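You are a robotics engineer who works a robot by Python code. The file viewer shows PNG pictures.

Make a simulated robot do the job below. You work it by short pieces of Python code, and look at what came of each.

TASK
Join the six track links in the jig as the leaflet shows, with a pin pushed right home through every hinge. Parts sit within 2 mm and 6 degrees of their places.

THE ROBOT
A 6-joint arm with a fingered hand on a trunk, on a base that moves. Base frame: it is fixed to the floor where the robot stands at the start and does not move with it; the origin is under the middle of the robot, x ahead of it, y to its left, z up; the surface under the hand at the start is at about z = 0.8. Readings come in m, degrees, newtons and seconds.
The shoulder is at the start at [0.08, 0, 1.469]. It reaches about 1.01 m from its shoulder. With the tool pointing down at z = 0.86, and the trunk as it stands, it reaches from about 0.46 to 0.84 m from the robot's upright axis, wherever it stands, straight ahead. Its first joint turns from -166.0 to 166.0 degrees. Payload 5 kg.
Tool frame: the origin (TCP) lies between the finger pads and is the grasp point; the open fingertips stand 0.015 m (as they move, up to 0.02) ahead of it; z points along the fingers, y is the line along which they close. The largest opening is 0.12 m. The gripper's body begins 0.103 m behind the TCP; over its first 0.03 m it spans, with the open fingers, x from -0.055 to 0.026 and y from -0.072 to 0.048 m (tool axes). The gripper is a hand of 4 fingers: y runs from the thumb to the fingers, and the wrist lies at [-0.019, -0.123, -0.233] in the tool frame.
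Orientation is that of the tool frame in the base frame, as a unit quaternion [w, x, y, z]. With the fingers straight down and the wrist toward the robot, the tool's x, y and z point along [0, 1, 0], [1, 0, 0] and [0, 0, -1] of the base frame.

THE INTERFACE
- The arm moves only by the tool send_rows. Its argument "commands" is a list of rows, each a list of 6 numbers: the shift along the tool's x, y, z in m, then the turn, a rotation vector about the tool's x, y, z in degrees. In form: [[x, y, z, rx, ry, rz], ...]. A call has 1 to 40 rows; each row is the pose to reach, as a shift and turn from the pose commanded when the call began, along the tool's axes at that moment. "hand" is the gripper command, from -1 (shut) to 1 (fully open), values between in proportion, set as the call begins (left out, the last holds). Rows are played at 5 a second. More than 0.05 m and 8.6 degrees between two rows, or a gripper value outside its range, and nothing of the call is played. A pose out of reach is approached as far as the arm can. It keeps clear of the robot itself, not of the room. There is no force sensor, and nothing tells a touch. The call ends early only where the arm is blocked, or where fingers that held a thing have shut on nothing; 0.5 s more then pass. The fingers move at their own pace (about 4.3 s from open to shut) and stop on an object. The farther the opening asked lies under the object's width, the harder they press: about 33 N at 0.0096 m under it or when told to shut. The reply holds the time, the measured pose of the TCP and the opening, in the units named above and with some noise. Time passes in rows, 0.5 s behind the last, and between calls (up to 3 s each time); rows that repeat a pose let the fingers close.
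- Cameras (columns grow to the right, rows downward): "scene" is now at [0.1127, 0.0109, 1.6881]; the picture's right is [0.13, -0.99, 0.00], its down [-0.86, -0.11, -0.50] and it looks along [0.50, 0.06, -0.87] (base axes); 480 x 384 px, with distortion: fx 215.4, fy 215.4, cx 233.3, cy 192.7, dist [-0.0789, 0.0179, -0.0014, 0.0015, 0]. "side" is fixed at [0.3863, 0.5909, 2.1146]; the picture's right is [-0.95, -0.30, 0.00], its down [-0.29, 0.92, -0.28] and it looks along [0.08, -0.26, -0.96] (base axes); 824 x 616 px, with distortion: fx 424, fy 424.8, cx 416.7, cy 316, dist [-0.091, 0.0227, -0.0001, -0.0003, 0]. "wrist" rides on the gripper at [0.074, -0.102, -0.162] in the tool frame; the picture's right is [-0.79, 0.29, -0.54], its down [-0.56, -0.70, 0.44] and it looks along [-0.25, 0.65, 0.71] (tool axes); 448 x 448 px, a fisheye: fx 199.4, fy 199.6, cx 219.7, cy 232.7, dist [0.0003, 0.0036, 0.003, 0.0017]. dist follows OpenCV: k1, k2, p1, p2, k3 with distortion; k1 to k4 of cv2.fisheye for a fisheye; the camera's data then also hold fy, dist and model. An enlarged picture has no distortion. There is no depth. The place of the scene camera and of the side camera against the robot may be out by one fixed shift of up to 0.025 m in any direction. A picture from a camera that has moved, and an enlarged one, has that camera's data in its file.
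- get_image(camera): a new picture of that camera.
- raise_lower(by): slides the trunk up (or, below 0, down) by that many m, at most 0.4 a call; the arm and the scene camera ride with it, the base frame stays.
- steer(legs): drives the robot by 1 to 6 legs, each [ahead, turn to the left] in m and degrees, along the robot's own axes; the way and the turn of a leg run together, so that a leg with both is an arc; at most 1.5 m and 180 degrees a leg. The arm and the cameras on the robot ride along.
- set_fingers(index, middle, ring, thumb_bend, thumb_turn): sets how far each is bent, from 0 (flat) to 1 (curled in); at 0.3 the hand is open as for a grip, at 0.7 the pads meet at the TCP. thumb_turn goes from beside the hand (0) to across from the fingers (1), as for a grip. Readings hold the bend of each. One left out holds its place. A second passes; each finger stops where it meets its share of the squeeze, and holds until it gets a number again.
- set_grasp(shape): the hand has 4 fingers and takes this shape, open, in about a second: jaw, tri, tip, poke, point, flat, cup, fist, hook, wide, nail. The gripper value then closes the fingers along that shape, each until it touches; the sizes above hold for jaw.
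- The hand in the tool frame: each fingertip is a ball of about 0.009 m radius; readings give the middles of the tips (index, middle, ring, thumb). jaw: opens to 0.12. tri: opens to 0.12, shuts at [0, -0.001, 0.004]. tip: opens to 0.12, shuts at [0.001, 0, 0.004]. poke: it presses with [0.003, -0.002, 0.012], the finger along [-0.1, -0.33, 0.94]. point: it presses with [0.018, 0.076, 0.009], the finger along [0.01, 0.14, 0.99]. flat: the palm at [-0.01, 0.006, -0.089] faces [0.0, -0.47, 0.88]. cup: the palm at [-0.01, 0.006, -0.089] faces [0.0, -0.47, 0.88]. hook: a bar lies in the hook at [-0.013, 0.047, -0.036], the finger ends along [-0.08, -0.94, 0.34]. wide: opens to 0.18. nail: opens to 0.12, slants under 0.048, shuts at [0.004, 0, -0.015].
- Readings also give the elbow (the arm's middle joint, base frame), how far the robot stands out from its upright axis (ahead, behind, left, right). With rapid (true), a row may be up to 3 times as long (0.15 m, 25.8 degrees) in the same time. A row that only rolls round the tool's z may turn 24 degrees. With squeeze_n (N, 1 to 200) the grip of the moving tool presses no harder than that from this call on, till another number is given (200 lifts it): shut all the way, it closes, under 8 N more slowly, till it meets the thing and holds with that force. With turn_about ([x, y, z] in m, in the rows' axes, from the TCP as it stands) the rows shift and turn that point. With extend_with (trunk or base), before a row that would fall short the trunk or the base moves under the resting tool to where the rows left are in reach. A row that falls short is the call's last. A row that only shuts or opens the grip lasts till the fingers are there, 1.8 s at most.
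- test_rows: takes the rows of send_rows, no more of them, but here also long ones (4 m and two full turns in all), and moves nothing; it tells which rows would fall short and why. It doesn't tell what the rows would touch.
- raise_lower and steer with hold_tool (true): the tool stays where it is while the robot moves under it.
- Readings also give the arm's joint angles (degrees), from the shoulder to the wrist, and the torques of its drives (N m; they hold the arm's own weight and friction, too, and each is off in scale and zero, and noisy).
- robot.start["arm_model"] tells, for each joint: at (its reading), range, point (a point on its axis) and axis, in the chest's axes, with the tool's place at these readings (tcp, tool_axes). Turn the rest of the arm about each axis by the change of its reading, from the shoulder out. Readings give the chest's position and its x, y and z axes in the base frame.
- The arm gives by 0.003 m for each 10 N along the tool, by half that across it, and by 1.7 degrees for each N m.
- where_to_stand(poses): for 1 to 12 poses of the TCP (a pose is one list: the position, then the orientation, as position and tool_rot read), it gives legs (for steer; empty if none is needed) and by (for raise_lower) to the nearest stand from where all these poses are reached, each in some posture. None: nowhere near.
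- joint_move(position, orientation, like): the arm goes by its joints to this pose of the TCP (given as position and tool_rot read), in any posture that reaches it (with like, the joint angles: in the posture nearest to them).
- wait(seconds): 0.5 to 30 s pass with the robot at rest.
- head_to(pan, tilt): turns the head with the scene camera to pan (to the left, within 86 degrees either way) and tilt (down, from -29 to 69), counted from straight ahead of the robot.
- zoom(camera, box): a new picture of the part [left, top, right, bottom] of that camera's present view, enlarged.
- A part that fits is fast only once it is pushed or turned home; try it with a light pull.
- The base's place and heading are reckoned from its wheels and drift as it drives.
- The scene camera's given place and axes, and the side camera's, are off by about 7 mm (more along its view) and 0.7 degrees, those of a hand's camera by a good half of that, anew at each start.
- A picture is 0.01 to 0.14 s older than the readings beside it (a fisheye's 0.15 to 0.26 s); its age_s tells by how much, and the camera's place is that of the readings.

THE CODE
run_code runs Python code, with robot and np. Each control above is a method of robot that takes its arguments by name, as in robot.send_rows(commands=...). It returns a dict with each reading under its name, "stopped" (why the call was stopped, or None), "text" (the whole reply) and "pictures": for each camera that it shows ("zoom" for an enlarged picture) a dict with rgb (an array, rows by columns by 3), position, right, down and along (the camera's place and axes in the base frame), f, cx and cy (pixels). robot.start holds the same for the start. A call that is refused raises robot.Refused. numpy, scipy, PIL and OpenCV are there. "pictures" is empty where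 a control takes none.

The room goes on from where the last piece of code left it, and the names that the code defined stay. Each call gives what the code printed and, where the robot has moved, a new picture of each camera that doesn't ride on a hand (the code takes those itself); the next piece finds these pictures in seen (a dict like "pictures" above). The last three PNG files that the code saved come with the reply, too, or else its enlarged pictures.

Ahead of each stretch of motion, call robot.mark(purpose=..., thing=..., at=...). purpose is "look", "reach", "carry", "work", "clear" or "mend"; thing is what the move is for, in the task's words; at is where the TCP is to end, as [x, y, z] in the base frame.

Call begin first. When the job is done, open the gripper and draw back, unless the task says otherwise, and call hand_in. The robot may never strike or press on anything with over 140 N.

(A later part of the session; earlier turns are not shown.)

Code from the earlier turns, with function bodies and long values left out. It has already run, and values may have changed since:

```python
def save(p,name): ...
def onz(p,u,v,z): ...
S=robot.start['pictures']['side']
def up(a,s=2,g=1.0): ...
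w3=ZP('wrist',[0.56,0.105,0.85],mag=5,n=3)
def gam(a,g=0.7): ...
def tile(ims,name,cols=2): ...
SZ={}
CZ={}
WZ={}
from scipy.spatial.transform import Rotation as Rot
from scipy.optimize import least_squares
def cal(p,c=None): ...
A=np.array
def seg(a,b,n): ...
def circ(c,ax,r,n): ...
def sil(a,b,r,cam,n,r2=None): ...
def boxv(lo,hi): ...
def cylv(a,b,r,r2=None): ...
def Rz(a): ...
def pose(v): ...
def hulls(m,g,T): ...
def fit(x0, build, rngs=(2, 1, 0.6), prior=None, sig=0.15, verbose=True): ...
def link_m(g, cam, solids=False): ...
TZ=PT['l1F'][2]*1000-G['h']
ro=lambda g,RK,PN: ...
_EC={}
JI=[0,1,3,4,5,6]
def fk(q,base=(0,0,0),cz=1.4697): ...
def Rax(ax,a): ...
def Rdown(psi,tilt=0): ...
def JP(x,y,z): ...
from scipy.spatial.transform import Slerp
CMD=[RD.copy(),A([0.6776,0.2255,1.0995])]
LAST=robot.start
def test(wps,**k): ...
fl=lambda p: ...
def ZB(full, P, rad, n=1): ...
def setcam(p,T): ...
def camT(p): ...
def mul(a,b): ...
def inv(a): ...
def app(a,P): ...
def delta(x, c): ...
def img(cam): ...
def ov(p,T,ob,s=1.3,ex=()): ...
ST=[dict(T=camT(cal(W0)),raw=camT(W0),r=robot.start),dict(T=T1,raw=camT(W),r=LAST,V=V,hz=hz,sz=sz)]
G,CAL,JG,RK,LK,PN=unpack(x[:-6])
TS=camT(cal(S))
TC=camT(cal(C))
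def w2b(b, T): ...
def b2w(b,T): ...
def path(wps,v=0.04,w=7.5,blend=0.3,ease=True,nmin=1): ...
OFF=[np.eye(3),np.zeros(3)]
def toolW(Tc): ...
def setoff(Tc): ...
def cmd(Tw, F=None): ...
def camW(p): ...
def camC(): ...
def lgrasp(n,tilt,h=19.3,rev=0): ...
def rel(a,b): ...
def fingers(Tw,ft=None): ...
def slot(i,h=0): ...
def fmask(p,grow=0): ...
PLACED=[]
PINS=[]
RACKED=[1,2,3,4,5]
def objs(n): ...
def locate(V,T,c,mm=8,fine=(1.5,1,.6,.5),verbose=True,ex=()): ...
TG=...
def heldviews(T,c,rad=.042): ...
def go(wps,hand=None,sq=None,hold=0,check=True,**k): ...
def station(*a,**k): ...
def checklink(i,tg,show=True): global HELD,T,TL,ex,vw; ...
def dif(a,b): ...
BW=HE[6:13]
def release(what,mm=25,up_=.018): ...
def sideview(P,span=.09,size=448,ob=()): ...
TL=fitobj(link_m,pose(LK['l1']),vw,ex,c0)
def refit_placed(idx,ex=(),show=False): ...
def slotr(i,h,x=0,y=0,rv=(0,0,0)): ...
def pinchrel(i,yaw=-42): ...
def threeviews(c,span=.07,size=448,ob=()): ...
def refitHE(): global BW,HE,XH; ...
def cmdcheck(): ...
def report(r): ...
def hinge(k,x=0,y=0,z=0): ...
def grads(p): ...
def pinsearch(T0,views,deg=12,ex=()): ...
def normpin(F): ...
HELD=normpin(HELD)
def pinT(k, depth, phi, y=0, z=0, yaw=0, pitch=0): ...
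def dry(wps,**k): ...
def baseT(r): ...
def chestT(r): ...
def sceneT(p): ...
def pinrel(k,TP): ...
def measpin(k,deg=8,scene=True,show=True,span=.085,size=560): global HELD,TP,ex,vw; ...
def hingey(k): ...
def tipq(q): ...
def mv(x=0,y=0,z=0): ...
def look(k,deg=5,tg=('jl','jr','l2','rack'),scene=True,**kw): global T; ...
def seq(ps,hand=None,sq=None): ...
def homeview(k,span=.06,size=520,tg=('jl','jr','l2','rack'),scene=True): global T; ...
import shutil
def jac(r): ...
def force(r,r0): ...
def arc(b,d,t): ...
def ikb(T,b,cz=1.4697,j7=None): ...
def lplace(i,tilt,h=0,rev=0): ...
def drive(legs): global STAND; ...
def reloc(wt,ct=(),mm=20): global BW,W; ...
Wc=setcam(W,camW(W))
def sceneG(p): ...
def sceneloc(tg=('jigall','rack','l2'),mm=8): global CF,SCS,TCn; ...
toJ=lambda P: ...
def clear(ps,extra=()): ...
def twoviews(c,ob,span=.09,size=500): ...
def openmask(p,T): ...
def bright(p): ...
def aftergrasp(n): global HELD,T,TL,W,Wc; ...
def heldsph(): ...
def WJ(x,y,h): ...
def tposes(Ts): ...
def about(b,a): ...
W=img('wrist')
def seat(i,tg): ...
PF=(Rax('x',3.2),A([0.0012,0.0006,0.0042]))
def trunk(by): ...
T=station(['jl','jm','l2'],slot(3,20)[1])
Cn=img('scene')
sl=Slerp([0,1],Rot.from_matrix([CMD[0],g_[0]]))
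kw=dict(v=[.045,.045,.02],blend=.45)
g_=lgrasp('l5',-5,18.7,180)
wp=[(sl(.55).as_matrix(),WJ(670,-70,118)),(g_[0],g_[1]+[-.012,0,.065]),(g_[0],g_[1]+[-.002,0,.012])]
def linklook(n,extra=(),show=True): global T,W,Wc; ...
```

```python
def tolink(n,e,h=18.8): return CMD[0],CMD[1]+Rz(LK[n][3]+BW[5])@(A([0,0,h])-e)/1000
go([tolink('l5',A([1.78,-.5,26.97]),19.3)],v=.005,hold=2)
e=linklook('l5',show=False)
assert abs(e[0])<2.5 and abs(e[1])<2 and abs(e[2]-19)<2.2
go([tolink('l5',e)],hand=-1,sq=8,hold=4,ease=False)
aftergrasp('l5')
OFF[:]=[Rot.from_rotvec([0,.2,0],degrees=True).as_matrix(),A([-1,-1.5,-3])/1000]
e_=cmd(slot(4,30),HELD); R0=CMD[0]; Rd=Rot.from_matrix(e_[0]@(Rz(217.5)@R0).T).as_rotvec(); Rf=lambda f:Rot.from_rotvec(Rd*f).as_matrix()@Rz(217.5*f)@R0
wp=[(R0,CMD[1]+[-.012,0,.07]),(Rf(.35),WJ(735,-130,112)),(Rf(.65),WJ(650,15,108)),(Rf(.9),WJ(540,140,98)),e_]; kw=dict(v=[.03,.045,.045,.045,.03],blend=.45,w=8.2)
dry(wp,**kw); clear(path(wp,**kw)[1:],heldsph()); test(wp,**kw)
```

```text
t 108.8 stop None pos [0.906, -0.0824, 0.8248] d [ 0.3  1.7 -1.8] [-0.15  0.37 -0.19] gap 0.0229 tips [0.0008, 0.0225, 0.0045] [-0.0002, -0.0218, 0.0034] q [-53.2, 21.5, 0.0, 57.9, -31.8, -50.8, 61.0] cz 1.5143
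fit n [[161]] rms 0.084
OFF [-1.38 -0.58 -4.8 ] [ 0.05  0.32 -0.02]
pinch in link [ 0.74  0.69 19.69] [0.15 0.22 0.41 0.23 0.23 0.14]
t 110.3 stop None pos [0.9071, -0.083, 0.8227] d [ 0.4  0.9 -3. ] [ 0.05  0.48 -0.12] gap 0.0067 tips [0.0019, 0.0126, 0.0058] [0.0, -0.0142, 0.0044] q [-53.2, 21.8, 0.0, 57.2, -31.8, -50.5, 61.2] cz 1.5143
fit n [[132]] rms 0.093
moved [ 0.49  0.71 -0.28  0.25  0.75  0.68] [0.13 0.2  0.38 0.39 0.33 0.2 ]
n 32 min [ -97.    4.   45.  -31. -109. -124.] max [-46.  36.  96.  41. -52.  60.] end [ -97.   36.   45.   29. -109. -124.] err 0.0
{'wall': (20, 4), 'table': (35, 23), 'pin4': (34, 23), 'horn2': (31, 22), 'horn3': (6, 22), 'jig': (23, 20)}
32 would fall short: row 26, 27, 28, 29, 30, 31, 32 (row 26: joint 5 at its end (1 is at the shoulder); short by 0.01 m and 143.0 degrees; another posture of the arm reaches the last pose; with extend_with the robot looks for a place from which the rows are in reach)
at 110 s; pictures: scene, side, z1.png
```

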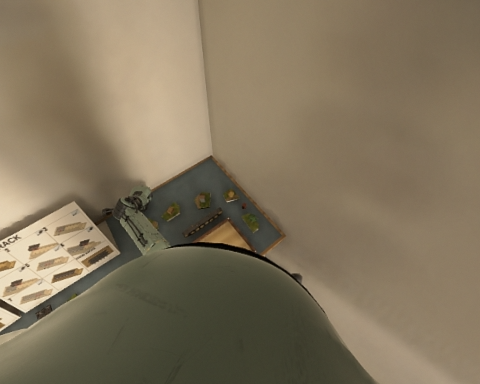

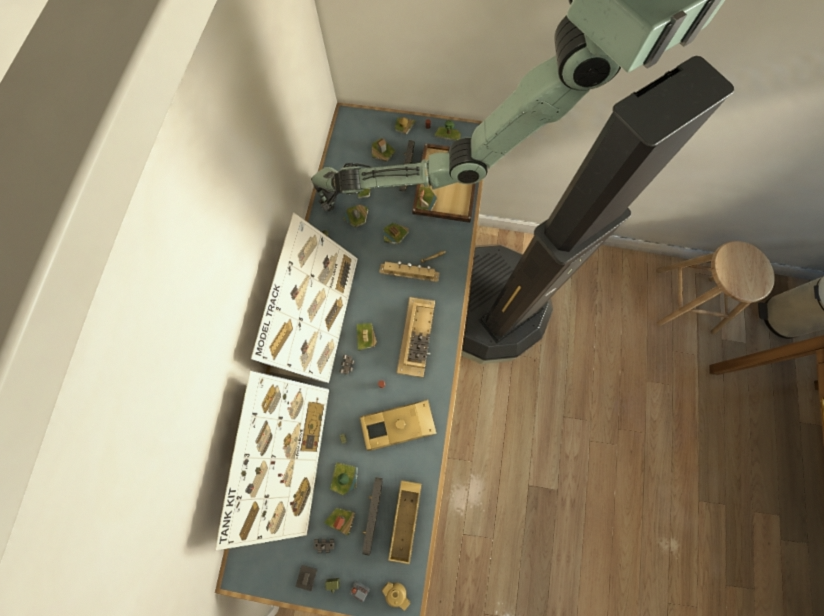

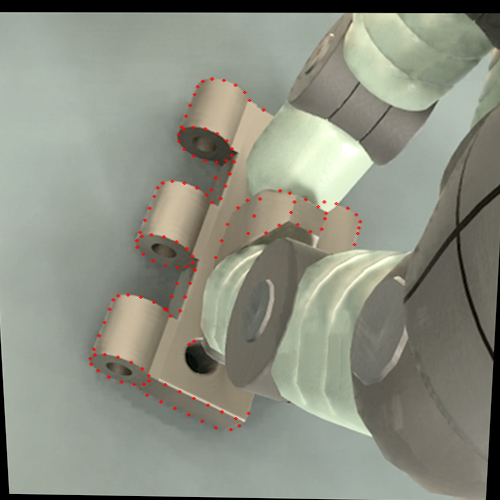

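```python
def rows(ps):
    out=[]; prev=np.zeros(3)
    for R,p in ps:
        v=Rot.from_matrix(CMD[0].T@R).as_rotvec(degrees=True); n=np.linalg.norm(v)
        if n>90:
            v2=v*(n-360)/n
            if np.linalg.norm(v2-prev)<np.linalg.norm(v-prev): v=v2
        prev=v; out.append([float(a) for a in np.r_[CMD[0].T@(p-CMD[1]),v]])
    return out
print(np.linalg.norm(np.diff(A(rows(path(wp,**kw)))[:,3:],axis=0),axis=1).max())
robot.mark(purpose='carry',thing='fourth track link to the jig',at=fl(cmd(slot(4),HELD)[1]))
go(wp,hold=2,**kw)
W=img('wrist'); save(dict(rgb=up(W['rgb'],1.2,.8)),'z2.png')
checklink(4,['jl','jr','rack'])
```

```text
7.936561346848659
t 117.2 stop None pos [0.4521, 0.2571, 0.8876] d [ 1.6  0.1 -1.8] [-0.01  0.28  0.14] gap 0.0062 tips [0.0019, 0.0126, 0.0058] [0.0, -0.0142, 0.0044] q [-96.4, 36.1, 0.0, 44.3, 28.4, -108.4, -124.6] cz 1.5143
fit n [[41, 38, 24, 8, 0], [113, 0, 0, 0, 0], [107, 78, 81, 77, 48]] rms 0.145
vs reading [ 1.63  1.74  0.74 -0.14 -0.06 -0.12] sd [0.06 0.05 0.08 0.04 0.06 0.02]
OFF [ 2.47 -2.48 -1.89] [0.13 0.34 0.28]
fit n [[137], [0]] rms 0.097
link in slot [ 2.6  -1.66 30.59 -0.3   1.06  1.72] [0.36 0.15 0.44 0.35 0.36 0.2 ] slip [-0.59 -0.18 -0.35 -0.45  0.94  1.44]
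at 117 s; pictures: scene, side, z2.png, z1.png
```

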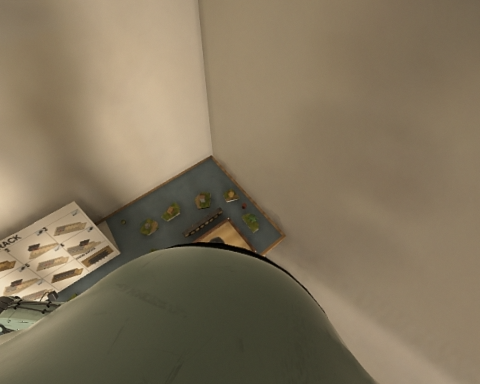

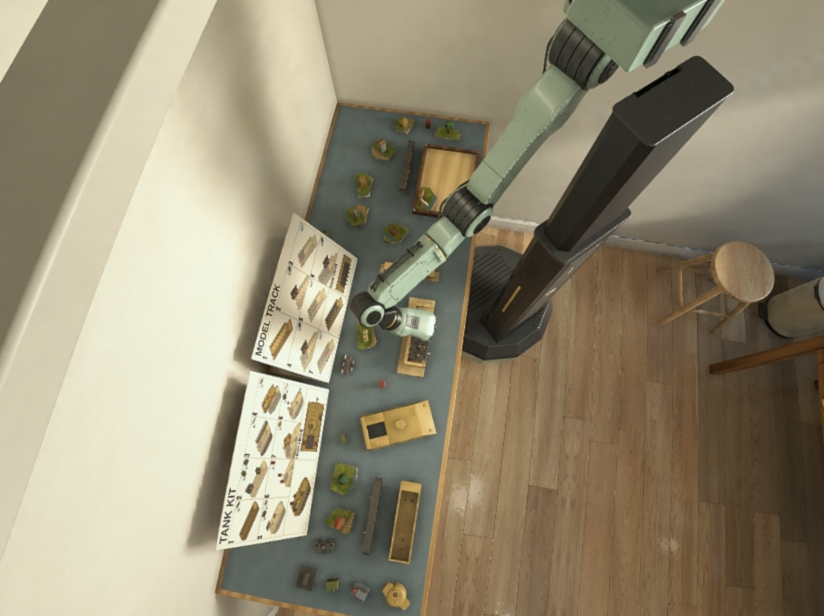

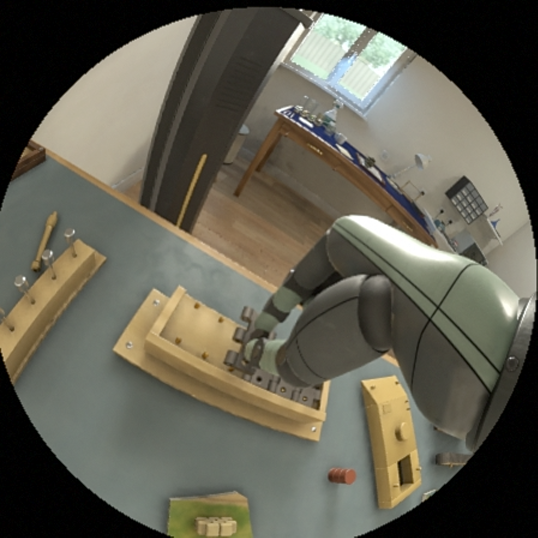

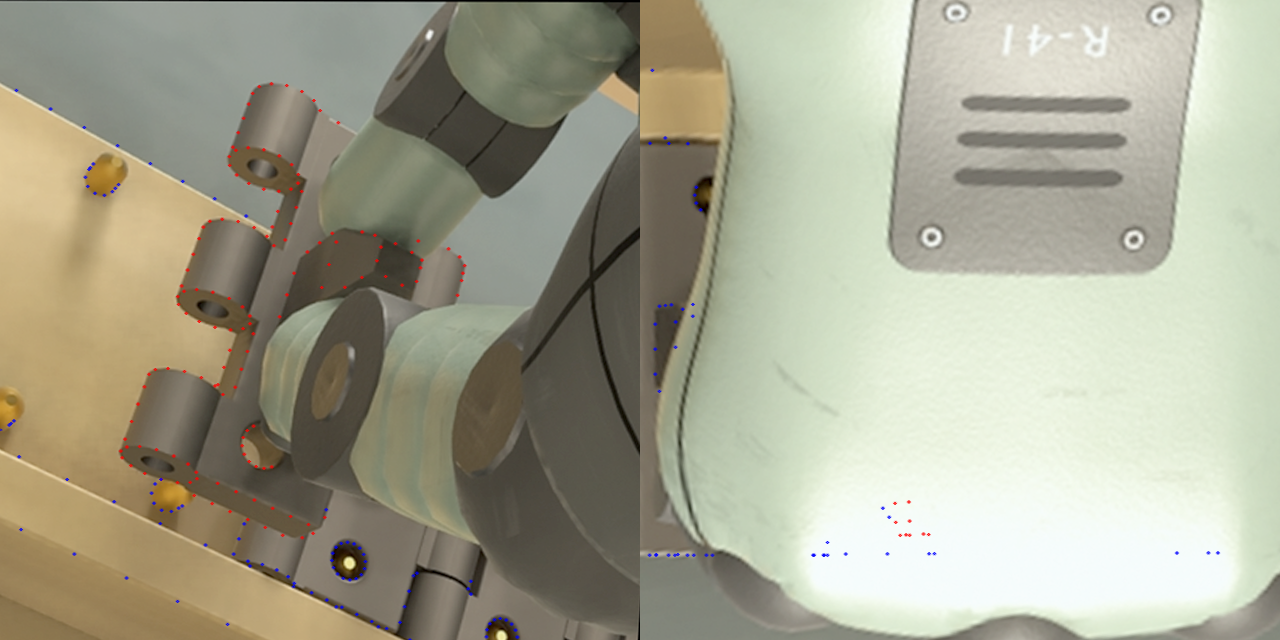

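```python
def jig_m(g,cam,solids=False):
    x0,x1,x2,x3,y1,y2,y3,f,w,p,w2=[g[k] for k in 'jx0 jx1 jx2 jx3 jy1 jy2 jy3 jf jw jp jw2'.split()]
    pg=[(s*g['hs']/2,(2.5-i)*g['pp']+g['ho']) for s in (-1,1) for i in range(6)]
    if solids: return [boxv((x0,-y3,0),(x3,y3,p)),boxv((x0,-y2,0),(x2,y2,f)),boxv((x1,-y2,0),(x2,y2,w2)),boxv((x0,y1,0),(x2,y2,w)),boxv((x0,-y2,0),(x2,-y1,w))]+[np.r_[cylv((x,y,f),(x,y,f+g['ph']),g['pr']),[[x,y,f+g['ph2']]]] for x,y in pg]
    E=[seg((x3,-y3,p),(x3,y3,p),24),seg((x3,-y3,0),(x3,y3,0),20),seg((x0,-y3,0),(x0,y3,0),20),seg((x0,-y1,f),(x0,y1,f),30),seg((x1,-y1,f),(x1,y1,f),10),seg((x1,-y1,w2),(x1,y1,w2),24),seg((x2,-y2,w2),(x2,y2,w2),24)]
    for s in (-1,1):
        E+=[seg((x0,s*y3,p),(x3,s*y3,p),12),seg((x0,s*y3,0),(x3,s*y3,0),10),seg((x0,s*y2,p),(x0,s*y3,p),5),seg((x0,s*y2,w),(x1,s*y2,w),10),seg((x0,s*y1,w),(x1,s*y1,w),10),seg((x0,s*y1,f),(x1,s*y1,f),8),seg((x0,s*y2,p),(x0,s*y2,w),6),seg((x2,s*y2,p),(x2,s*y2,w),6),seg((x0,s*y1,w),(x0,s*y2,w),3),seg((x0,s*y2,p),(x2,s*y2,p),8)]
    for x,y in pg: E+=[circ((x,y,f),(0,0,1),g['pr'],10),circ((x,y,f+g['ph2']),(0,0,1),g['pt'],6)]+sil((x,y,f),(x,y,f+g['ph']),g['pr'],cam,2)
    return E
G.update(jp=5.3,pt=.9,ph2=7.2); _EC.clear()
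Vn=[(fmask(ZB(Wc,P,r_,2)),'jig') for P,r_ in ((JP(15,-85,25),.05),(JP(10,-30,30),.04),(JP(28,45,28),.035),(JP(32,100,15),.032))]
ex=fingers(toolW(T))+hulls(link_m,G,TL)
old=[([p for p,n in ST[i]['V'] if n=='jig'],ST[i]['T']) for i in (1,2)]+[([SZ['jig']],TS),([CZ['jig']],TC),([WZ['jigR'],w3],ST[0]['T'])]
gk4='jx0 jx1 jx2 jx3 jy1 jy2 jy3 jw jp jw2 pr ph2 pt jf'.split(); g0=A([G[k] for k in gk4]); cj=JP(0,0,34); n4=len(gk4)
def b4(x):
    g=dict(G,**dict(zip(gk4,x))); y=x[n4:].reshape(-1,6); out=[]
    for (ps_,T_),d in zip(old,y): out+=[(p,setcam(p,mul(delta(d,cj),T_)),[(jig_m,g,pose(JG))],[]) for p in ps_]
    return out+[(p,setcam(p,mul(delta(y[-1],cj),T)),[(jig_m,g,pose(JG))]+[(link_m,G,(t[0],t[1]+[0,0,(g['jf']-G['jf'])/1000])) for t in PLACED],ex) for p,n in Vn]
sg=np.r_[np.ones(n4)*1.5,np.tile([.5,.5,.5,.1,.1,.1],2),np.tile([.1,.1,.1,.02,.02,.02],3),[1.5,1.5,1.5,.3,.3,.3]]; x0=np.r_[g0,np.zeros(36)]
x=fit(x0,b4,rngs=(1.5,1,.7,.5,.4),prior=lambda x:(x-x0)/sg); print(dict(zip(gk4,x[:n4].round(2)))); print(x[n4:].reshape(-1,6).round(2))
B=b4(x); tile([ov(p,camT(q),ob,1,e) for p,q,ob,e in B[:2]+B[-4:]],'z1.png',3)
```

```text
fit n [[134], [212], [135], [218], [436], [214], [395], [100], [131, 0, 0, 0], [85, 0, 0, 17], [41, 41, 32, 21], [42, 43, 8, 0]] rms 0.102
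{'jx0': np.float64(-27.78), 'jx1': np.float64(28.36), 'jx2': np.float64(37.55), 'jx3': np.float64(54.51), 'jy1': np.float64(89.17), 'jy2': np.float64(97.8), 'jy3': np.float64(124.03), 'jw': np.float64(40.21), 'jp': np.float64(7.27), 'jw2': np.float64(42.19), 'pr': np.float64(2.48), 'ph2': np.float64(7.45), 'pt': np.float64(0.81), 'jf': np.float64(33.67)}
[[-0.07  0.06 -0.13  0.02  0.07 -0.08]
 [ 0.04 -0.06 -0.26  0.01  0.06 -0.  ]
 [ 0.04  0.01  0.    0.    0.   -0.01]
 [-0.07 -0.03 -0.03  0.    0.    0.  ]
 [ 0.07  0.   -0.01  0.01  0.    0.  ]
 [-0.07 -0.09 -0.16  0.01 -0.17 -0.06]]
at 117 s; pictures: z1.png
```

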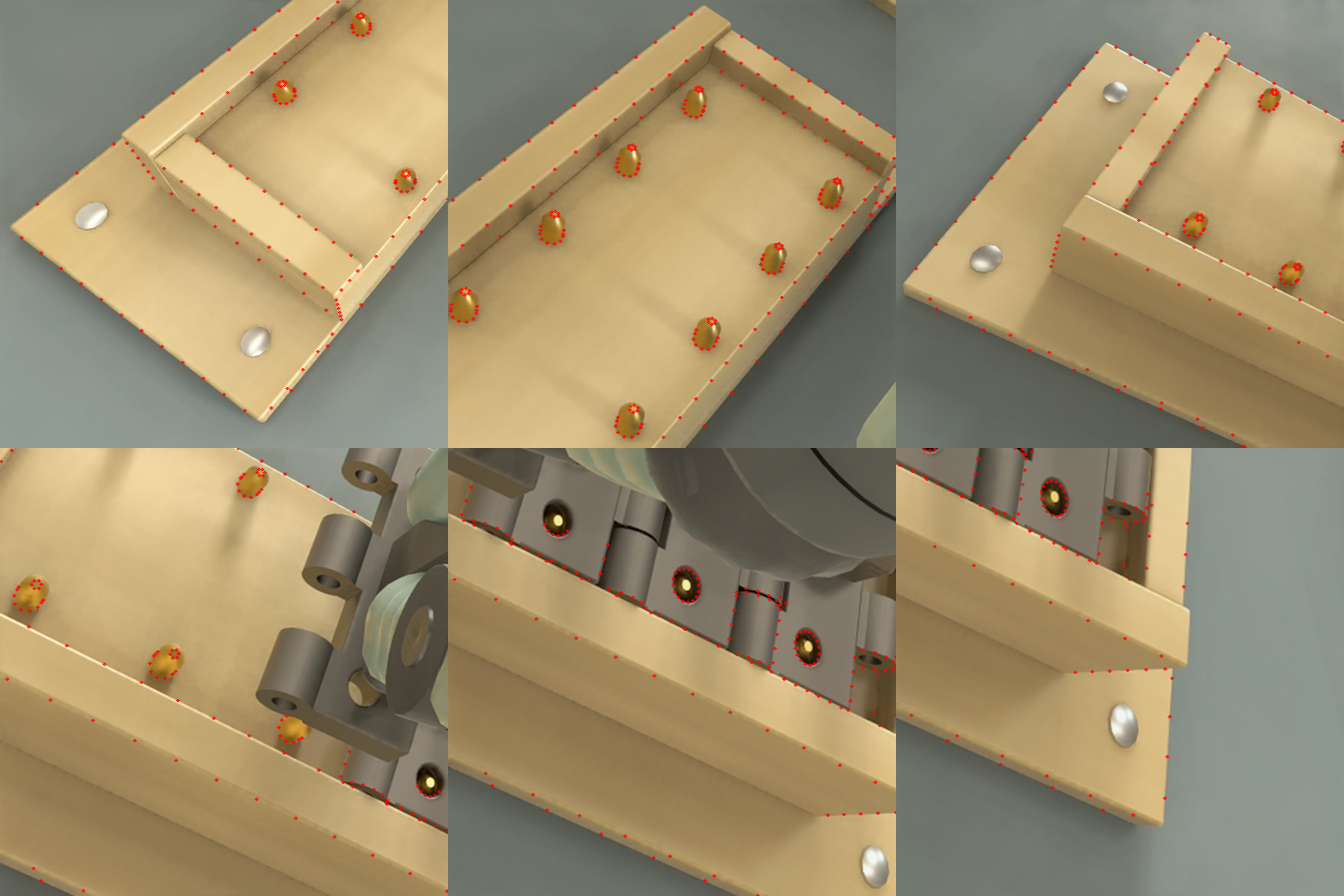

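```python
dzf=(x[n4-1]-G['jf'])/1000; G.update(zip(gk4,x[:n4])); PLACED[:]=[(t[0],t[1]+[0,0,dzf]) for t in PLACED]; PINS[:]=[(t[0],t[1]+[0,0,dzf]) for t in PINS]
T=mul(delta(x[-6:],cj),T); setoff(T)
BACK=[(JP(15,-85,25),.05,'jig'),(JP(10,-30,30),.04,'jig'),(JP(28,45,28),.035,'jig'),(JP(32,100,15),.032,'jig')]
_hv=heldviews; NOSIDE=True
def heldviews(T,c,rad=.042): return [(lambda hz:(hz,setcam(hz,T)))(bright(fmask(ZB(setcam(W,T),c,.037,4))))] if NOSIDE else _hv(T,c,rad)
go([cmd(slotr(4,22,-.3),HELD),cmd(slotr(4,13.5,-.3),HELD)],v=.005,w=2,hold=2)
checklink(4,BACK)
```

```text
OFF [ 2.23 -2.59 -2.04] [0.15 0.17 0.22]
t 119.0 stop None pos [0.4484, 0.2586, 0.8728] d [1.2 0.5 0.8] [-0.01  0.17  0.06] gap 0.0062 tips [0.0019, 0.0126, 0.0058] [0.0, -0.0142, 0.0044] q [-96.6, 35.5, 0.0, 43.0, 28.6, -105.0, -124.1] cz 1.5143
fit n [[134, 0, 0, 0, 0], [86, 0, 0, 11, 0], [40, 22, 17, 14, 0], [40, 22, 12, 0, 0]] rms 0.086
vs reading [ 2.2   1.3  -0.51  0.03 -0.13  0.02] sd [0.05 0.04 0.1  0.06 0.08 0.03]
OFF [ 1.53 -3.13 -0.59] [ 0.22  0.34 -0.04]
fit n [[137]] rms 0.094
link in slot [-1.07 -0.38 14.94  0.03  0.3  -0.21] [0.27 0.11 0.46 0.36 0.35 0.2 ] slip [ 0.08 -0.01  0.17 -0.07  0.14  0.05]
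at 119 s; pictures: scene, side, z1.png
```

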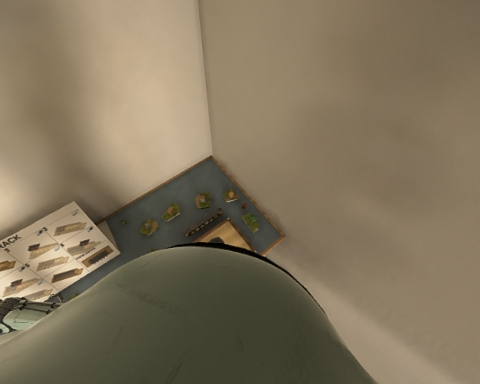

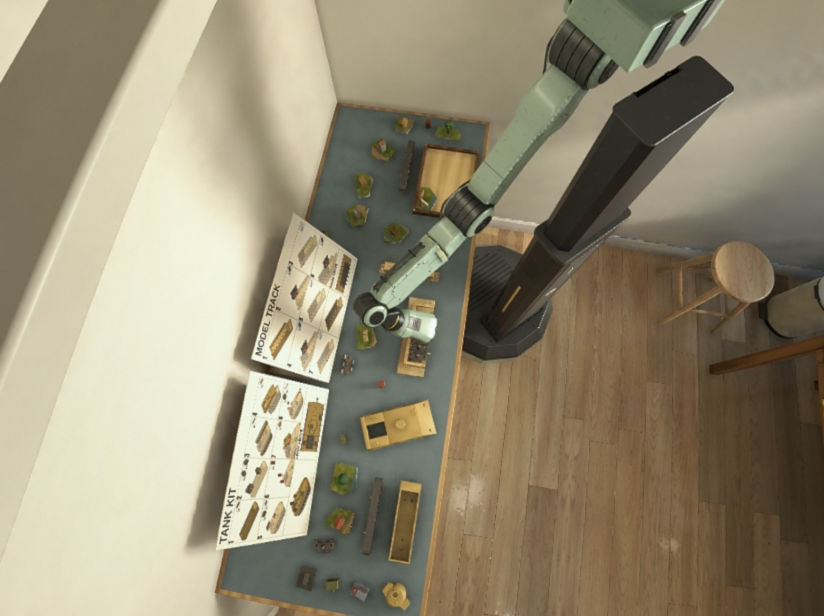

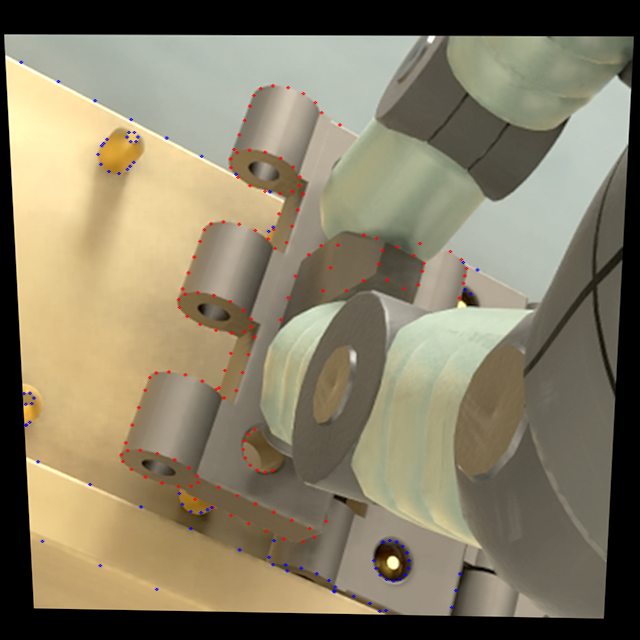

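```python
seat(4,BACK)
```

```text
t 120.7 stop None pos [0.448, 0.2598, 0.8637] d [0.  1.3 0.3] [-0.01  0.17  0.06] gap 0.0062 tips [0.0019, 0.0126, 0.0058] [0.0, -0.0142, 0.0044] q [-96.6, 36.5, 0.0, 39.6, 28.3, -102.9, -125.2] cz 1.5143
fit n [[134, 0, 0, 0, 0], [73, 0, 0, 0, 0], [38, 14, 9, 0, 0], [39, 14, 7, 0, 0]] rms 0.079
vs reading [ 2.37  1.27  0.2   0.03 -0.09 -0.  ] sd [0.06 0.05 0.12 0.06 0.09 0.03]
OFF [ 1.26 -2.71 -0.75] [ 0.22  0.33 -0.04]
fit n [[139]] rms 0.094
link in slot [-0.02  0.17  6.82  0.04 -0.06 -0.33] [0.24 0.12 0.47 0.34 0.38 0.19] slip [ 0.42 -0.16  0.62  0.01 -0.35 -0.11]
t 122.0 stop None pos [0.4481, 0.2588, 0.8585] d [0.3 0.6 2.6] [ 0.06  0.25 -0.03] gap 0.0066 tips [0.0023, 0.0109, 0.0046] [0.0006, -0.0135, 0.0037] q [-96.6, 37.0, 0.0, 37.6, 28.1, -101.5, -126.0] cz 1.5143
fit n [[134, 0, 0, 0, 0], [71, 0, 0, 0, 0], [39, 11, 9, 0, 0], [38, 11, 5, 0, 0]] rms 0.077
vs reading [ 1.81  1.    0.41  0.06 -0.16  0.02] sd [0.06 0.05 0.12 0.06 0.09 0.03]
OFF [ 1.61 -2.78  0.61] [ 0.32  0.24 -0.03]
fit n [[118]] rms 0.096
link in slot [ 0.39 -0.23  1.14  0.13 -0.36 -0.45] [0.34 0.18 0.65 0.41 0.41 0.21] slip [ 0.26 -0.02  0.33 -0.   -0.2  -0.14]
at 122 s; pictures: scene, side, z1.png
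```

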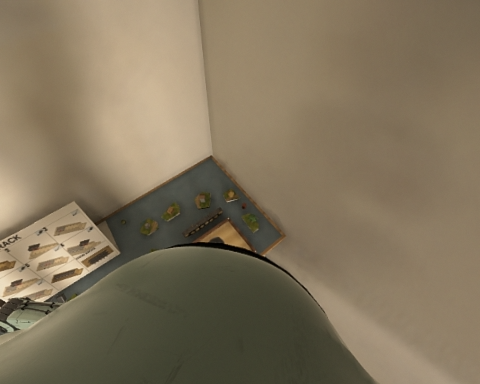

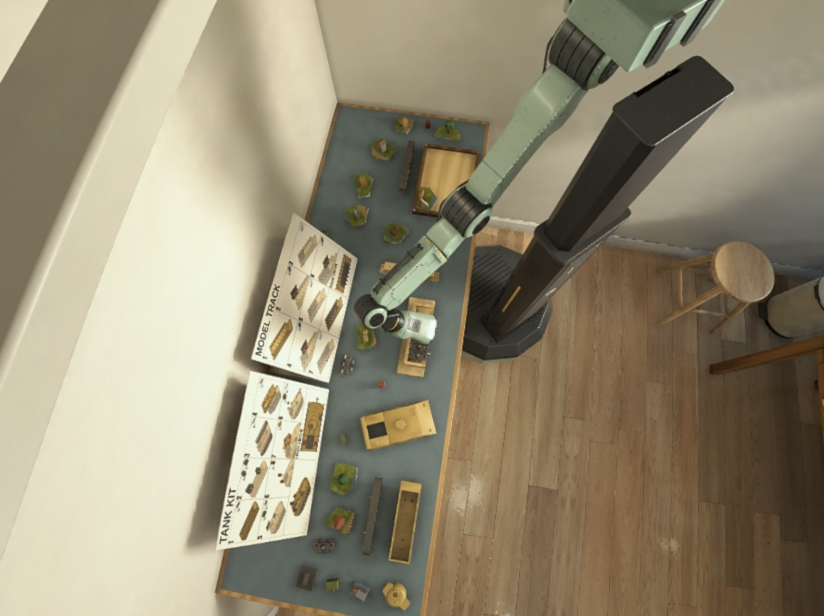

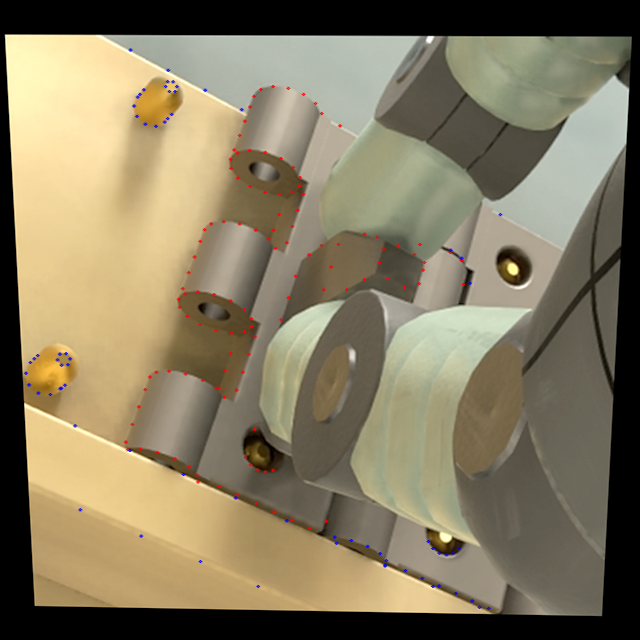

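```python
PLACED.append(slot(4)); release('fourth track link',mm=20,up_=.03); NOSIDE=False
BWs=BW.copy(); OFFs=[o.copy() for o in OFF]; OFF[:]=[np.eye(3),np.zeros(3)]
PFP=(Rax('z',-3.5)@Rax('x',2.5),A([0.0008,-0.0002,0.0042]))
def pgrasp(i,yaw=-50,a=50,d=4.6): return cmd((Rdown(JG[3]+yaw,a),app(pose(PN[i]),[0,0,-d/1000])),PFP)
HP=normpin(mul(mul(PFP,inv((Rdown(0,50),A([0,0,-.0046])))),(np.eye(3),np.zeros(3)))); print(-HP[0][:,2])
TASK=dict(p4=pgrasp(4),p4u=(pgrasp(4)[0],pgrasp(4)[1]+[0,0,.045]),p1=pgrasp(1,-35),p2u=(pgrasp(2)[0],pgrasp(2)[1]+[0,0,.045]),i2=cmd(pinT(2,-12,30),HP),i5=cmd(pinT(5,-12,30),HP),i5e=cmd(pinT(5,50,30),HP),l2=lgrasp('l2',10),s5=lplace(5,10),l6=lgrasp('l6',-20),s6=lplace(6,-20))
def ikfast(T,b,cz):
    w=app(T,WR); Rb=Rz(-b[2]); w=Rb@(w-A([b[0],b[1],cz]))-[.08,0,0]; az=np.arctan2(w[1],w[0]); r_=np.hypot(w[0],w[1]); D=np.linalg.norm(w); l1,l2=.409,.342
    if D>l1+l2: return None
    e=np.arctan2(w[2],r_)-np.arccos((l1*l1+D*D-l2*l2)/2/l1/D); el=l1*A([np.cos(e)*np.cos(az),np.cos(e)*np.sin(az),np.sin(e)]); return -np.degrees(az),D,el[0]+.08
WR=A([-.019,-.123,-.233]); cand=[]
for x_ in np.arange(-.2,.13,.04):
  for y_ in np.arange(.1,.6,.04):
    for h in (0,20,40,60):
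      for cz in (1.514,1.47,1.42,1.37):
        R_=[ikfast(Tt,(x_,y_,h),cz) for Tt in TASK.values()]
        if all(r_ is not None and abs(r_[0])<110 and r_[1]<.732 and r_[2]>.02 for r_ in R_): cand.append((y_,x_,h,cz))
for cz in (1.514,1.47,1.42,1.37):
    c_=sorted([c for c in cand if c[3]==cz]); print(cz,len(c_),[(round(c[1],2),round(c[0],2),c[2]) for c in A(c_[:8]).tolist()])
```

```text
t 124.1 stop None pos [0.4485, 0.2567, 0.8857] d [ 0.7 -1.5 -0.2] [-0.03  0.32 -0.11] gap 0.0231 tips [0.0015, 0.02, 0.0054] [-0.0005, -0.0216, 0.0045] q [-96.5, 34.4, 0.0, 47.3, 29.0, -107.9, -122.5] cz 1.5143
[ 0.7629 -0.0748  0.6422]
1.514 23 [(0.04, 0.34, 40.0), (0.08, 0.34, 20.0), (0.04, 0.38, 20.0), (0.04, 0.38, 40.0), (0.08, 0.38, 20.0), (0.04, 0.42, 20.0), (0.08, 0.42, 0.0), (0.08, 0.42, 20.0)]
1.47 35 [(0.04, 0.26, 60.0), (0.04, 0.3, 40.0), (0.0, 0.34, 40.0), (0.04, 0.34, 40.0), (0.08, 0.34, 20.0), (0.0, 0.38, 40.0), (0.04, 0.38, 20.0), (0.04, 0.38, 40.0)]
1.42 49 [(0.0, 0.26, 60.0), (0.04, 0.26, 60.0), (0.0, 0.3, 60.0), (0.04, 0.3, 40.0), (-0.04, 0.34, 40.0), (0.0, 0.34, 40.0), (0.04, 0.34, 40.0), (0.08, 0.34, 20.0)]
1.37 59 [(-0.04, 0.26, 60.0), (0.0, 0.26, 60.0), (0.04, 0.26, 60.0), (-0.04, 0.3, 60.0), (0.0, 0.3, 60.0), (0.04, 0.3, 40.0), (-0.04, 0.34, 40.0), (-0.04, 0.34, 60.0)]
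at 124 s; pictures: scene, side
```

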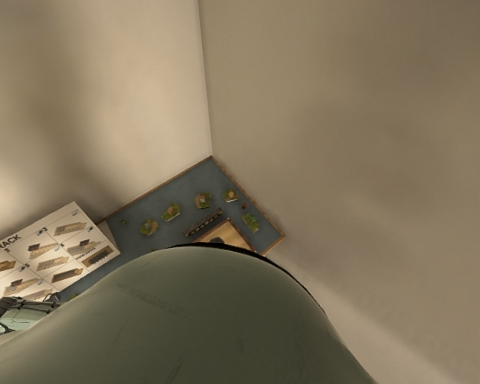

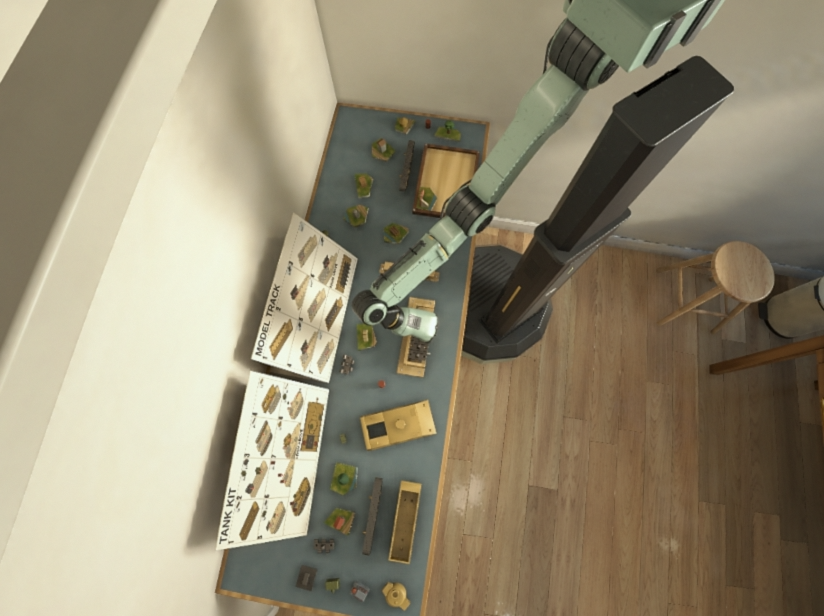

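```python
TASK.update(l6=lgrasp('l6',-10),s6=lplace(6,-10),l2=lgrasp('l2',5),s5=lplace(5,5))
for b,cz in (((.05,.62,-30),1.44),((.08,.62,-40),1.47),((.12,.62,-50),1.514),((.09,.60,-25),1.514)):
    print(b,cz,'X',round(toJ([b[0],b[1],0])[0],3))
    for n,Tt in TASK.items():
        q,e=ikb(Tt,A(b),cz); print('  ',n,q[JI].round(0).astype(int).tolist(),round(e),fk(q)[2][2][:2].round(2),end='')
    print()
save(sideview(slot(2.5,5)[1],.14,600,objs('jig')),'z1.png')
```

```text
(0.05, 0.62, -30) 1.44 X 0.143
   p4 [1, 27, 58, -59, -55, 16] 0 [ 0.3 -0. ]   p4u [1, 26, 67, -55, -60, 8] 0 [ 0.29 -0.  ]   p1 [14, 9, 84, -37, -40, -17] 0 [ 0.18 -0.02]   p2u [6, 18, 79, -51, -59, 1] 0 [ 0.24 -0.02]   i2 [48, -11, 111, 27, -83, 29] 0 [0.05 0.03]   i5 [49, 1, 99, 28, -83, 29] 0 [ 0.11 -0.03]   i5e [39, 2, 98, 25, -79, 37] 0 [ 0.12 -0.03]   l2 [-2, 38, 43, 35, -102, -127] 0 [0.36 0.01]   s5 [32, 7, 97, 36, -85, -70] 0 [ 0.15 -0.05]   l6 [-71, 0, 98, -8, -57, 27] 0 [0.09 0.04]   s6 [35, 19, 79, 41, -93, -67] 0 [ 0.22 -0.1 ]
(0.08, 0.62, -40) 1.47 X 0.173
   p4 [-9, 23, 58, -61, -54, 20] 0 [0.28 0.03]   p4u [-9, 22, 68, -56, -58, 11] 0 [0.27 0.03]   p1 [5, 6, 83, -39, -36, -14] 0 [ 0.16 -0.01]   p2u [-3, 14, 80, -52, -56, 4] 0 [0.22 0.01]   i2 [42, -13, 107, 29, -80, 23] 0 [0.04 0.04]   i5 [42, -1, 96, 29, -80, 24] 0 [ 0.1  -0.02]   i5e [32, -1, 96, 26, -76, 33] 0 [ 0.11 -0.02]   l2 [-12, 34, 45, 35, -100, -128] 0 [0.33 0.05]   s5 [24, 4, 96, 37, -83, -74] 0 [ 0.14 -0.03]   l6 [-85, -1, 94, -11, -53, 32] 0 [0.08 0.03]   s6 [27, 16, 78, 41, -92, -70] 0 [ 0.21 -0.07]
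(0.12, 0.62, -50) 1.514 X 0.212
   p4 [-18, 20, 55, -65, -50, 26] 0 [0.25 0.05]   p4u [-18, 18, 67, -59, -55, 16] 0 [0.23 0.05]   p1 [-3, 3, 79, -44, -29, -8] 0 [0.14 0.  ]   p2u [-12, 10, 77, -55, -52, 9] 0 [0.19 0.02]   i2 [38, -14, 101, 31, -77, 14] 0 [0.03 0.04]   i5 [36, -3, 90, 30, -76, 16] 0 [ 0.1  -0.01]   i5e [26, -3, 90, 28, -71, 25] 0 [ 0.1  -0.01]   l2 [-21, 30, 44, 34, -96, -132] 0 [0.3  0.08]   s5 [17, 1, 92, 39, -80, -81] 0 [ 0.12 -0.01]   l6 [-99, -2, 88, -16, -47, 40] 0 [0.08 0.03]   s6 [20, 14, 74, 41, -89, -77] 0 [ 0.2  -0.04]
(0.09, 0.6, -25) 1.514 X 0.18
   p4 [7, 23, 52, -66, -50, 27] 0 [ 0.27 -0.02]   p4u [7, 20, 64, -60, -54, 17] 0 [ 0.25 -0.02]   p1 [22, 5, 77, -45, -29, -7] 0 [ 0.15 -0.03]   p2u [13, 12, 75, -56, -51, 9] 0 [ 0.2  -0.03]   i2 [61, -13, 100, 30, -76, 16] 0 [0.05 0.05]   i5 [60, -2, 89, 30, -76, 17] 0 [ 0.09 -0.02]   i5e [50, -1, 89, 28, -71, 26] 0 [ 0.1  -0.02]   l2 [4, 33, 39, 34, -95, -133] 0 [ 0.33 -0.02]   s5 [42, 2, 90, 38, -79, -81] 0 [ 0.12 -0.04]   l6 [-72, -2, 88, -14, -47, 38] 0 [0.09 0.03]   s6 [44, 15, 72, 41, -88, -77] 0 [ 0.18 -0.1 ]
at 124 s; pictures: z1.png
```

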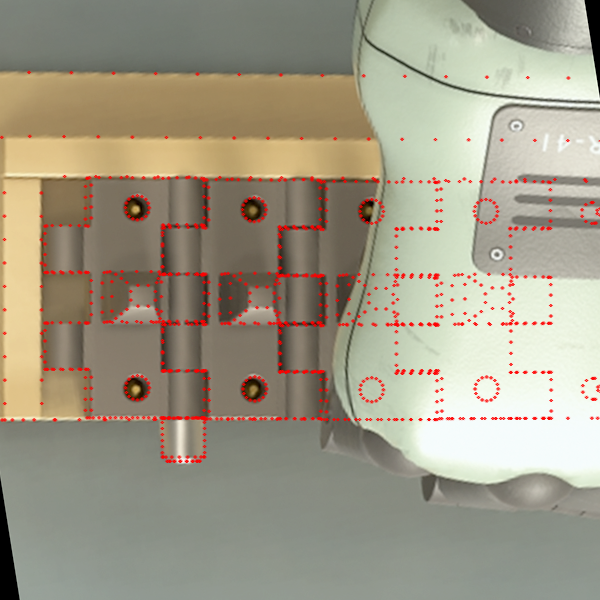

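```python
bn=A(LAST['robot x, y, heading']); cz=LAST['chest position'][2]
e_=(Rdown(60,5),A([bn[0],bn[1],0])+Rz(28)@A([.46,0,.96])); wp=[(Rz(-12)@CMD[0],CMD[1]+[.01,-.01,.04]),e_]; kw=dict(v=.04,w=8.2,blend=.45)
assert dry(wp,**kw)<1; clear(path(wp,**kw))
legs=[[0,-43.5],[-.77,0],[0,38]]; bs=[]; b=bn
for d,t in legs: bs+=[arc(b,d*f,t*f) for f in np.linspace(0,1,25)]; b=bs[-1]
bT=lambda b:(Rz(b[2]),A([b[0],b[1],0.]))
clear([mul(mul(bT(c),inv(bT(bn))),e_) for c in bs]); print(b,[round(toJ(b2w(BW,bT(c))[1])[0],3) for c in (bs[0],bs[-1])])
robot.mark(purpose='reach',thing='second pin',at=fl(pgrasp(4)[1]))
go(wp,**kw)
refit_placed([0,1,2,3]); save(sideview(slot(2.5,5)[1],.14,700,objs('jig')),'z1.png')
```

```text
n 18 min [ -96.   -7.   52.   15. -112. -119.] max [-66.  33. 118.  37. -77. -31.] end [-66.  -7. 118.  15. -77. -31.] err 0.0
{'horn3': (29, 0), 'horn4': (23, 0)}
{}
[  0.0778   0.6005 -41.8   ] [np.float64(0.191), np.float64(0.182)]
t 128.0 stop None pos [0.6212, 0.058, 0.9605] d [ 0.8 -0.7  0.5] [-0.12  0.29 -0.06] gap 0.0231 tips [0.0015, 0.02, 0.0054] [-0.0005, -0.0216, 0.0045] q [-65.4, -6.6, 0.0, 118.0, 14.9, -77.4, -31.3] cz 1.5143
fit n [[204, 246, 237, 236, 228]] rms 0.127
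placed [ 0.36 -0.13 -0.12  0.09  0.01  0.15 -0.16 -0.09 -0.14 -0.12  0.16 -0.41
 -0.03 -0.09]
at 128 s; pictures: scene, side, z1.png
```

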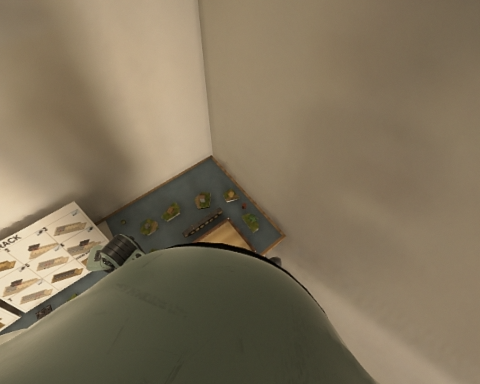

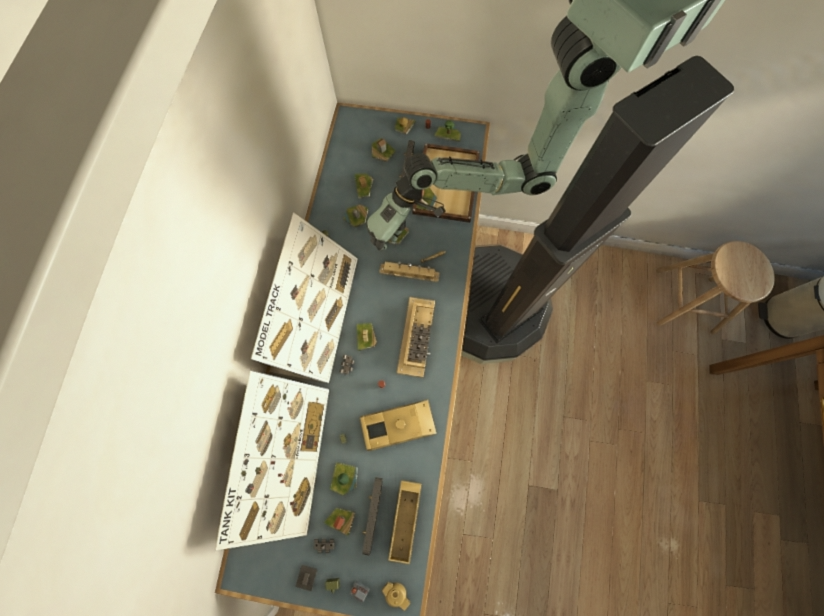

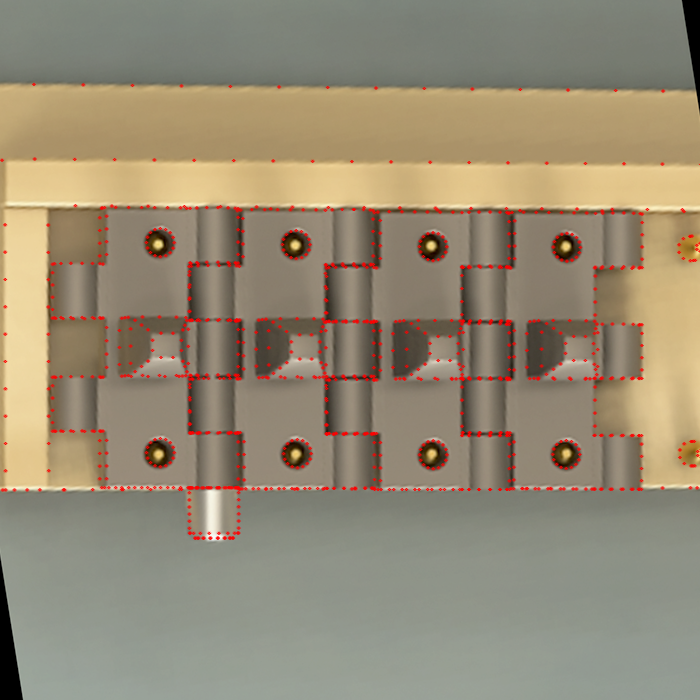

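```python
drive(legs)
W=img('wrist'); save(dict(rgb=up(W['rgb'],1.3,.8)),'z1.png')
```

```text
t 137.2 stop None pos [0.5029, 0.7707, 0.9595] d [-0.2  0.1 -0.9] [-0.12  0.22  0.12] gap 0.0231 tips [0.0015, 0.02, 0.0054] [-0.0005, -0.0216, 0.0045] q [-65.4, -6.6, 0.0, 118.0, 14.8, -77.4, -31.4] cz 1.5147
[0.0792, 0.599, -42.0] -6.016972398395162 [ 0.1018  0.4375 -0.625 ]
at 137 s; pictures: scene, side, z1.png
```

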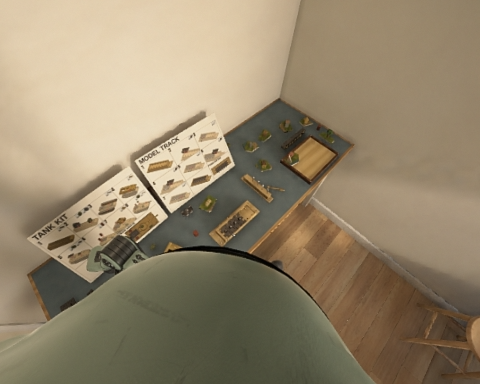

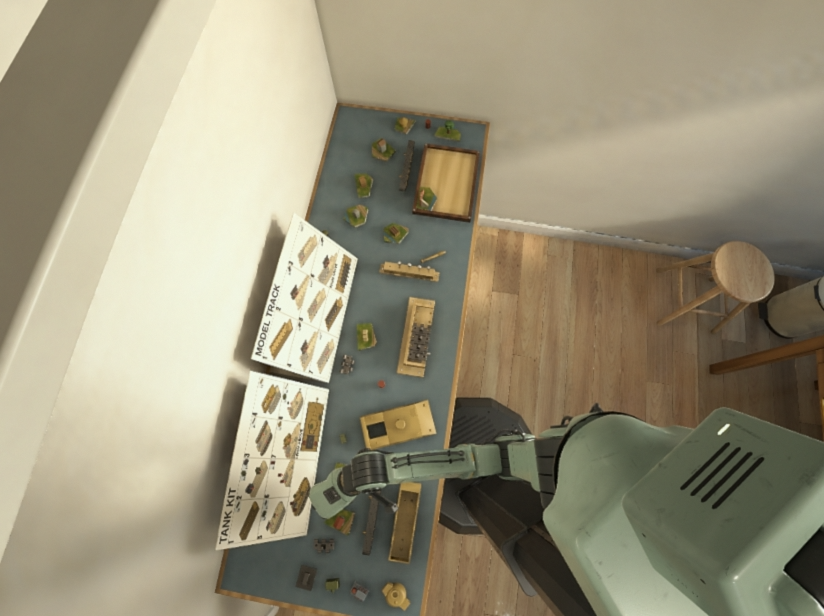

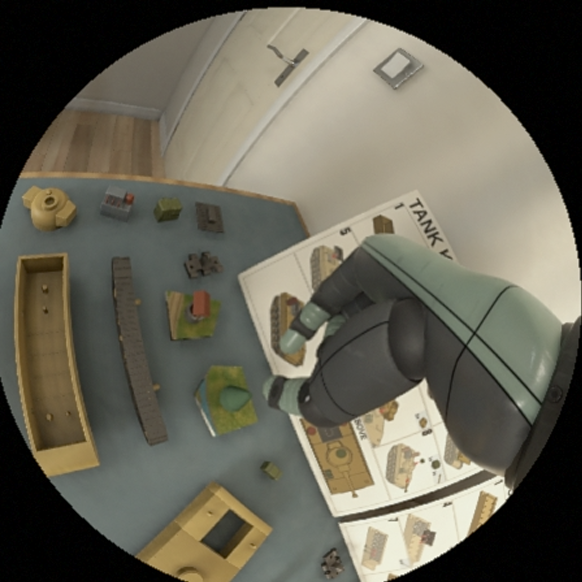

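```python
Wc=setcam(W,camW(W)); a=A([onz(Wc,*(A(uv)/1.3),TZ/1000+.01) for uv in ((203,264),(332,563))]); t_=A([LK['l6'][:3],LK['l2'][:3]])/1000; print((t_-a)*1000)
b=BW.copy()
def f(y): b[[0,1,5]]=y; return np.concatenate([(w2b(b,(np.eye(3),p))[1]-w2b(BW,(np.eye(3),q))[1])[:2] for p,q in zip(t_,a)])*1000
print(f(least_squares(f,BW[[0,1,5]]).x)); BW=b.copy()
reloc(['l6','l2'],[],8); shutil.copy('z1.png','z2.png')
TG['jigall']=lambda:(JP(0,10,30),.1,'jig')
sceneloc(('jigall','rack','l2'),22); print('scene',dif(TCn,sceneG(img('scene'))))
def refit_rack():
    sz=ZB(cal(S),pose(RK)[1]+[0,0,.04],.085,3); cz=ZB(CF,pose(RK)[1]+[-.015,0,.04],.075,3); vs_=[(sz,cal(sz)),(cz,setcam(cz,TCn))]
    x0=np.ravel([PN[i][[0,1,4,5]] for i in RACKED]); mk=lambda x:{i:A([x[4*k],x[4*k+1],PN[i][2],0,x[4*k+2],x[4*k+3]]) for k,i in enumerate(RACKED)}
    x=fit(x0,lambda x:[(p,q,ro(G,RK,mk(x)),[]) for p,q in vs_],rngs=(2.5,1.5,1,.6),prior=lambda x:(x-x0)/2); print((x-x0).round(1)); PN.update(mk(x)); return vs_
vs_=refit_rack(); tile([ov(p,camT(q),objs('rack'),1) for p,q in vs_]+[ov(p,TCn,objs(n),1) for p,n in sceneloc.V[:1]],'z1.png',3)
```

```text
[[  6.4212  -7.5116 -10.    ]
 [  3.1019 -20.1711 -10.    ]]
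[-1.3958  5.6824  1.3958 -5.6824]
drift [-2.47  3.03  0.14] cost 0.03
[-4.95 11.9  -6.14  0.12  0.04  1.31  0.7 ]
fit n [[285, 225, 196, 203, 202, 48], [144, 76, 73, 69, 31], [219]] rms 0.143
scene [ 4.07  4.49  1.24 -0.03  0.11  0.12]
fit n [[154, 71, 69, 72, 72], [143, 69, 73, 70, 75]] rms 0.138
[-0.2  0.2 -1.  -0.  -0.2  0.2 -0.3  0.  -0.2  0.3 -0.   0.9 -2.3 -1.
  0.4 -2. ]
at 137 s; pictures: z2.png
```

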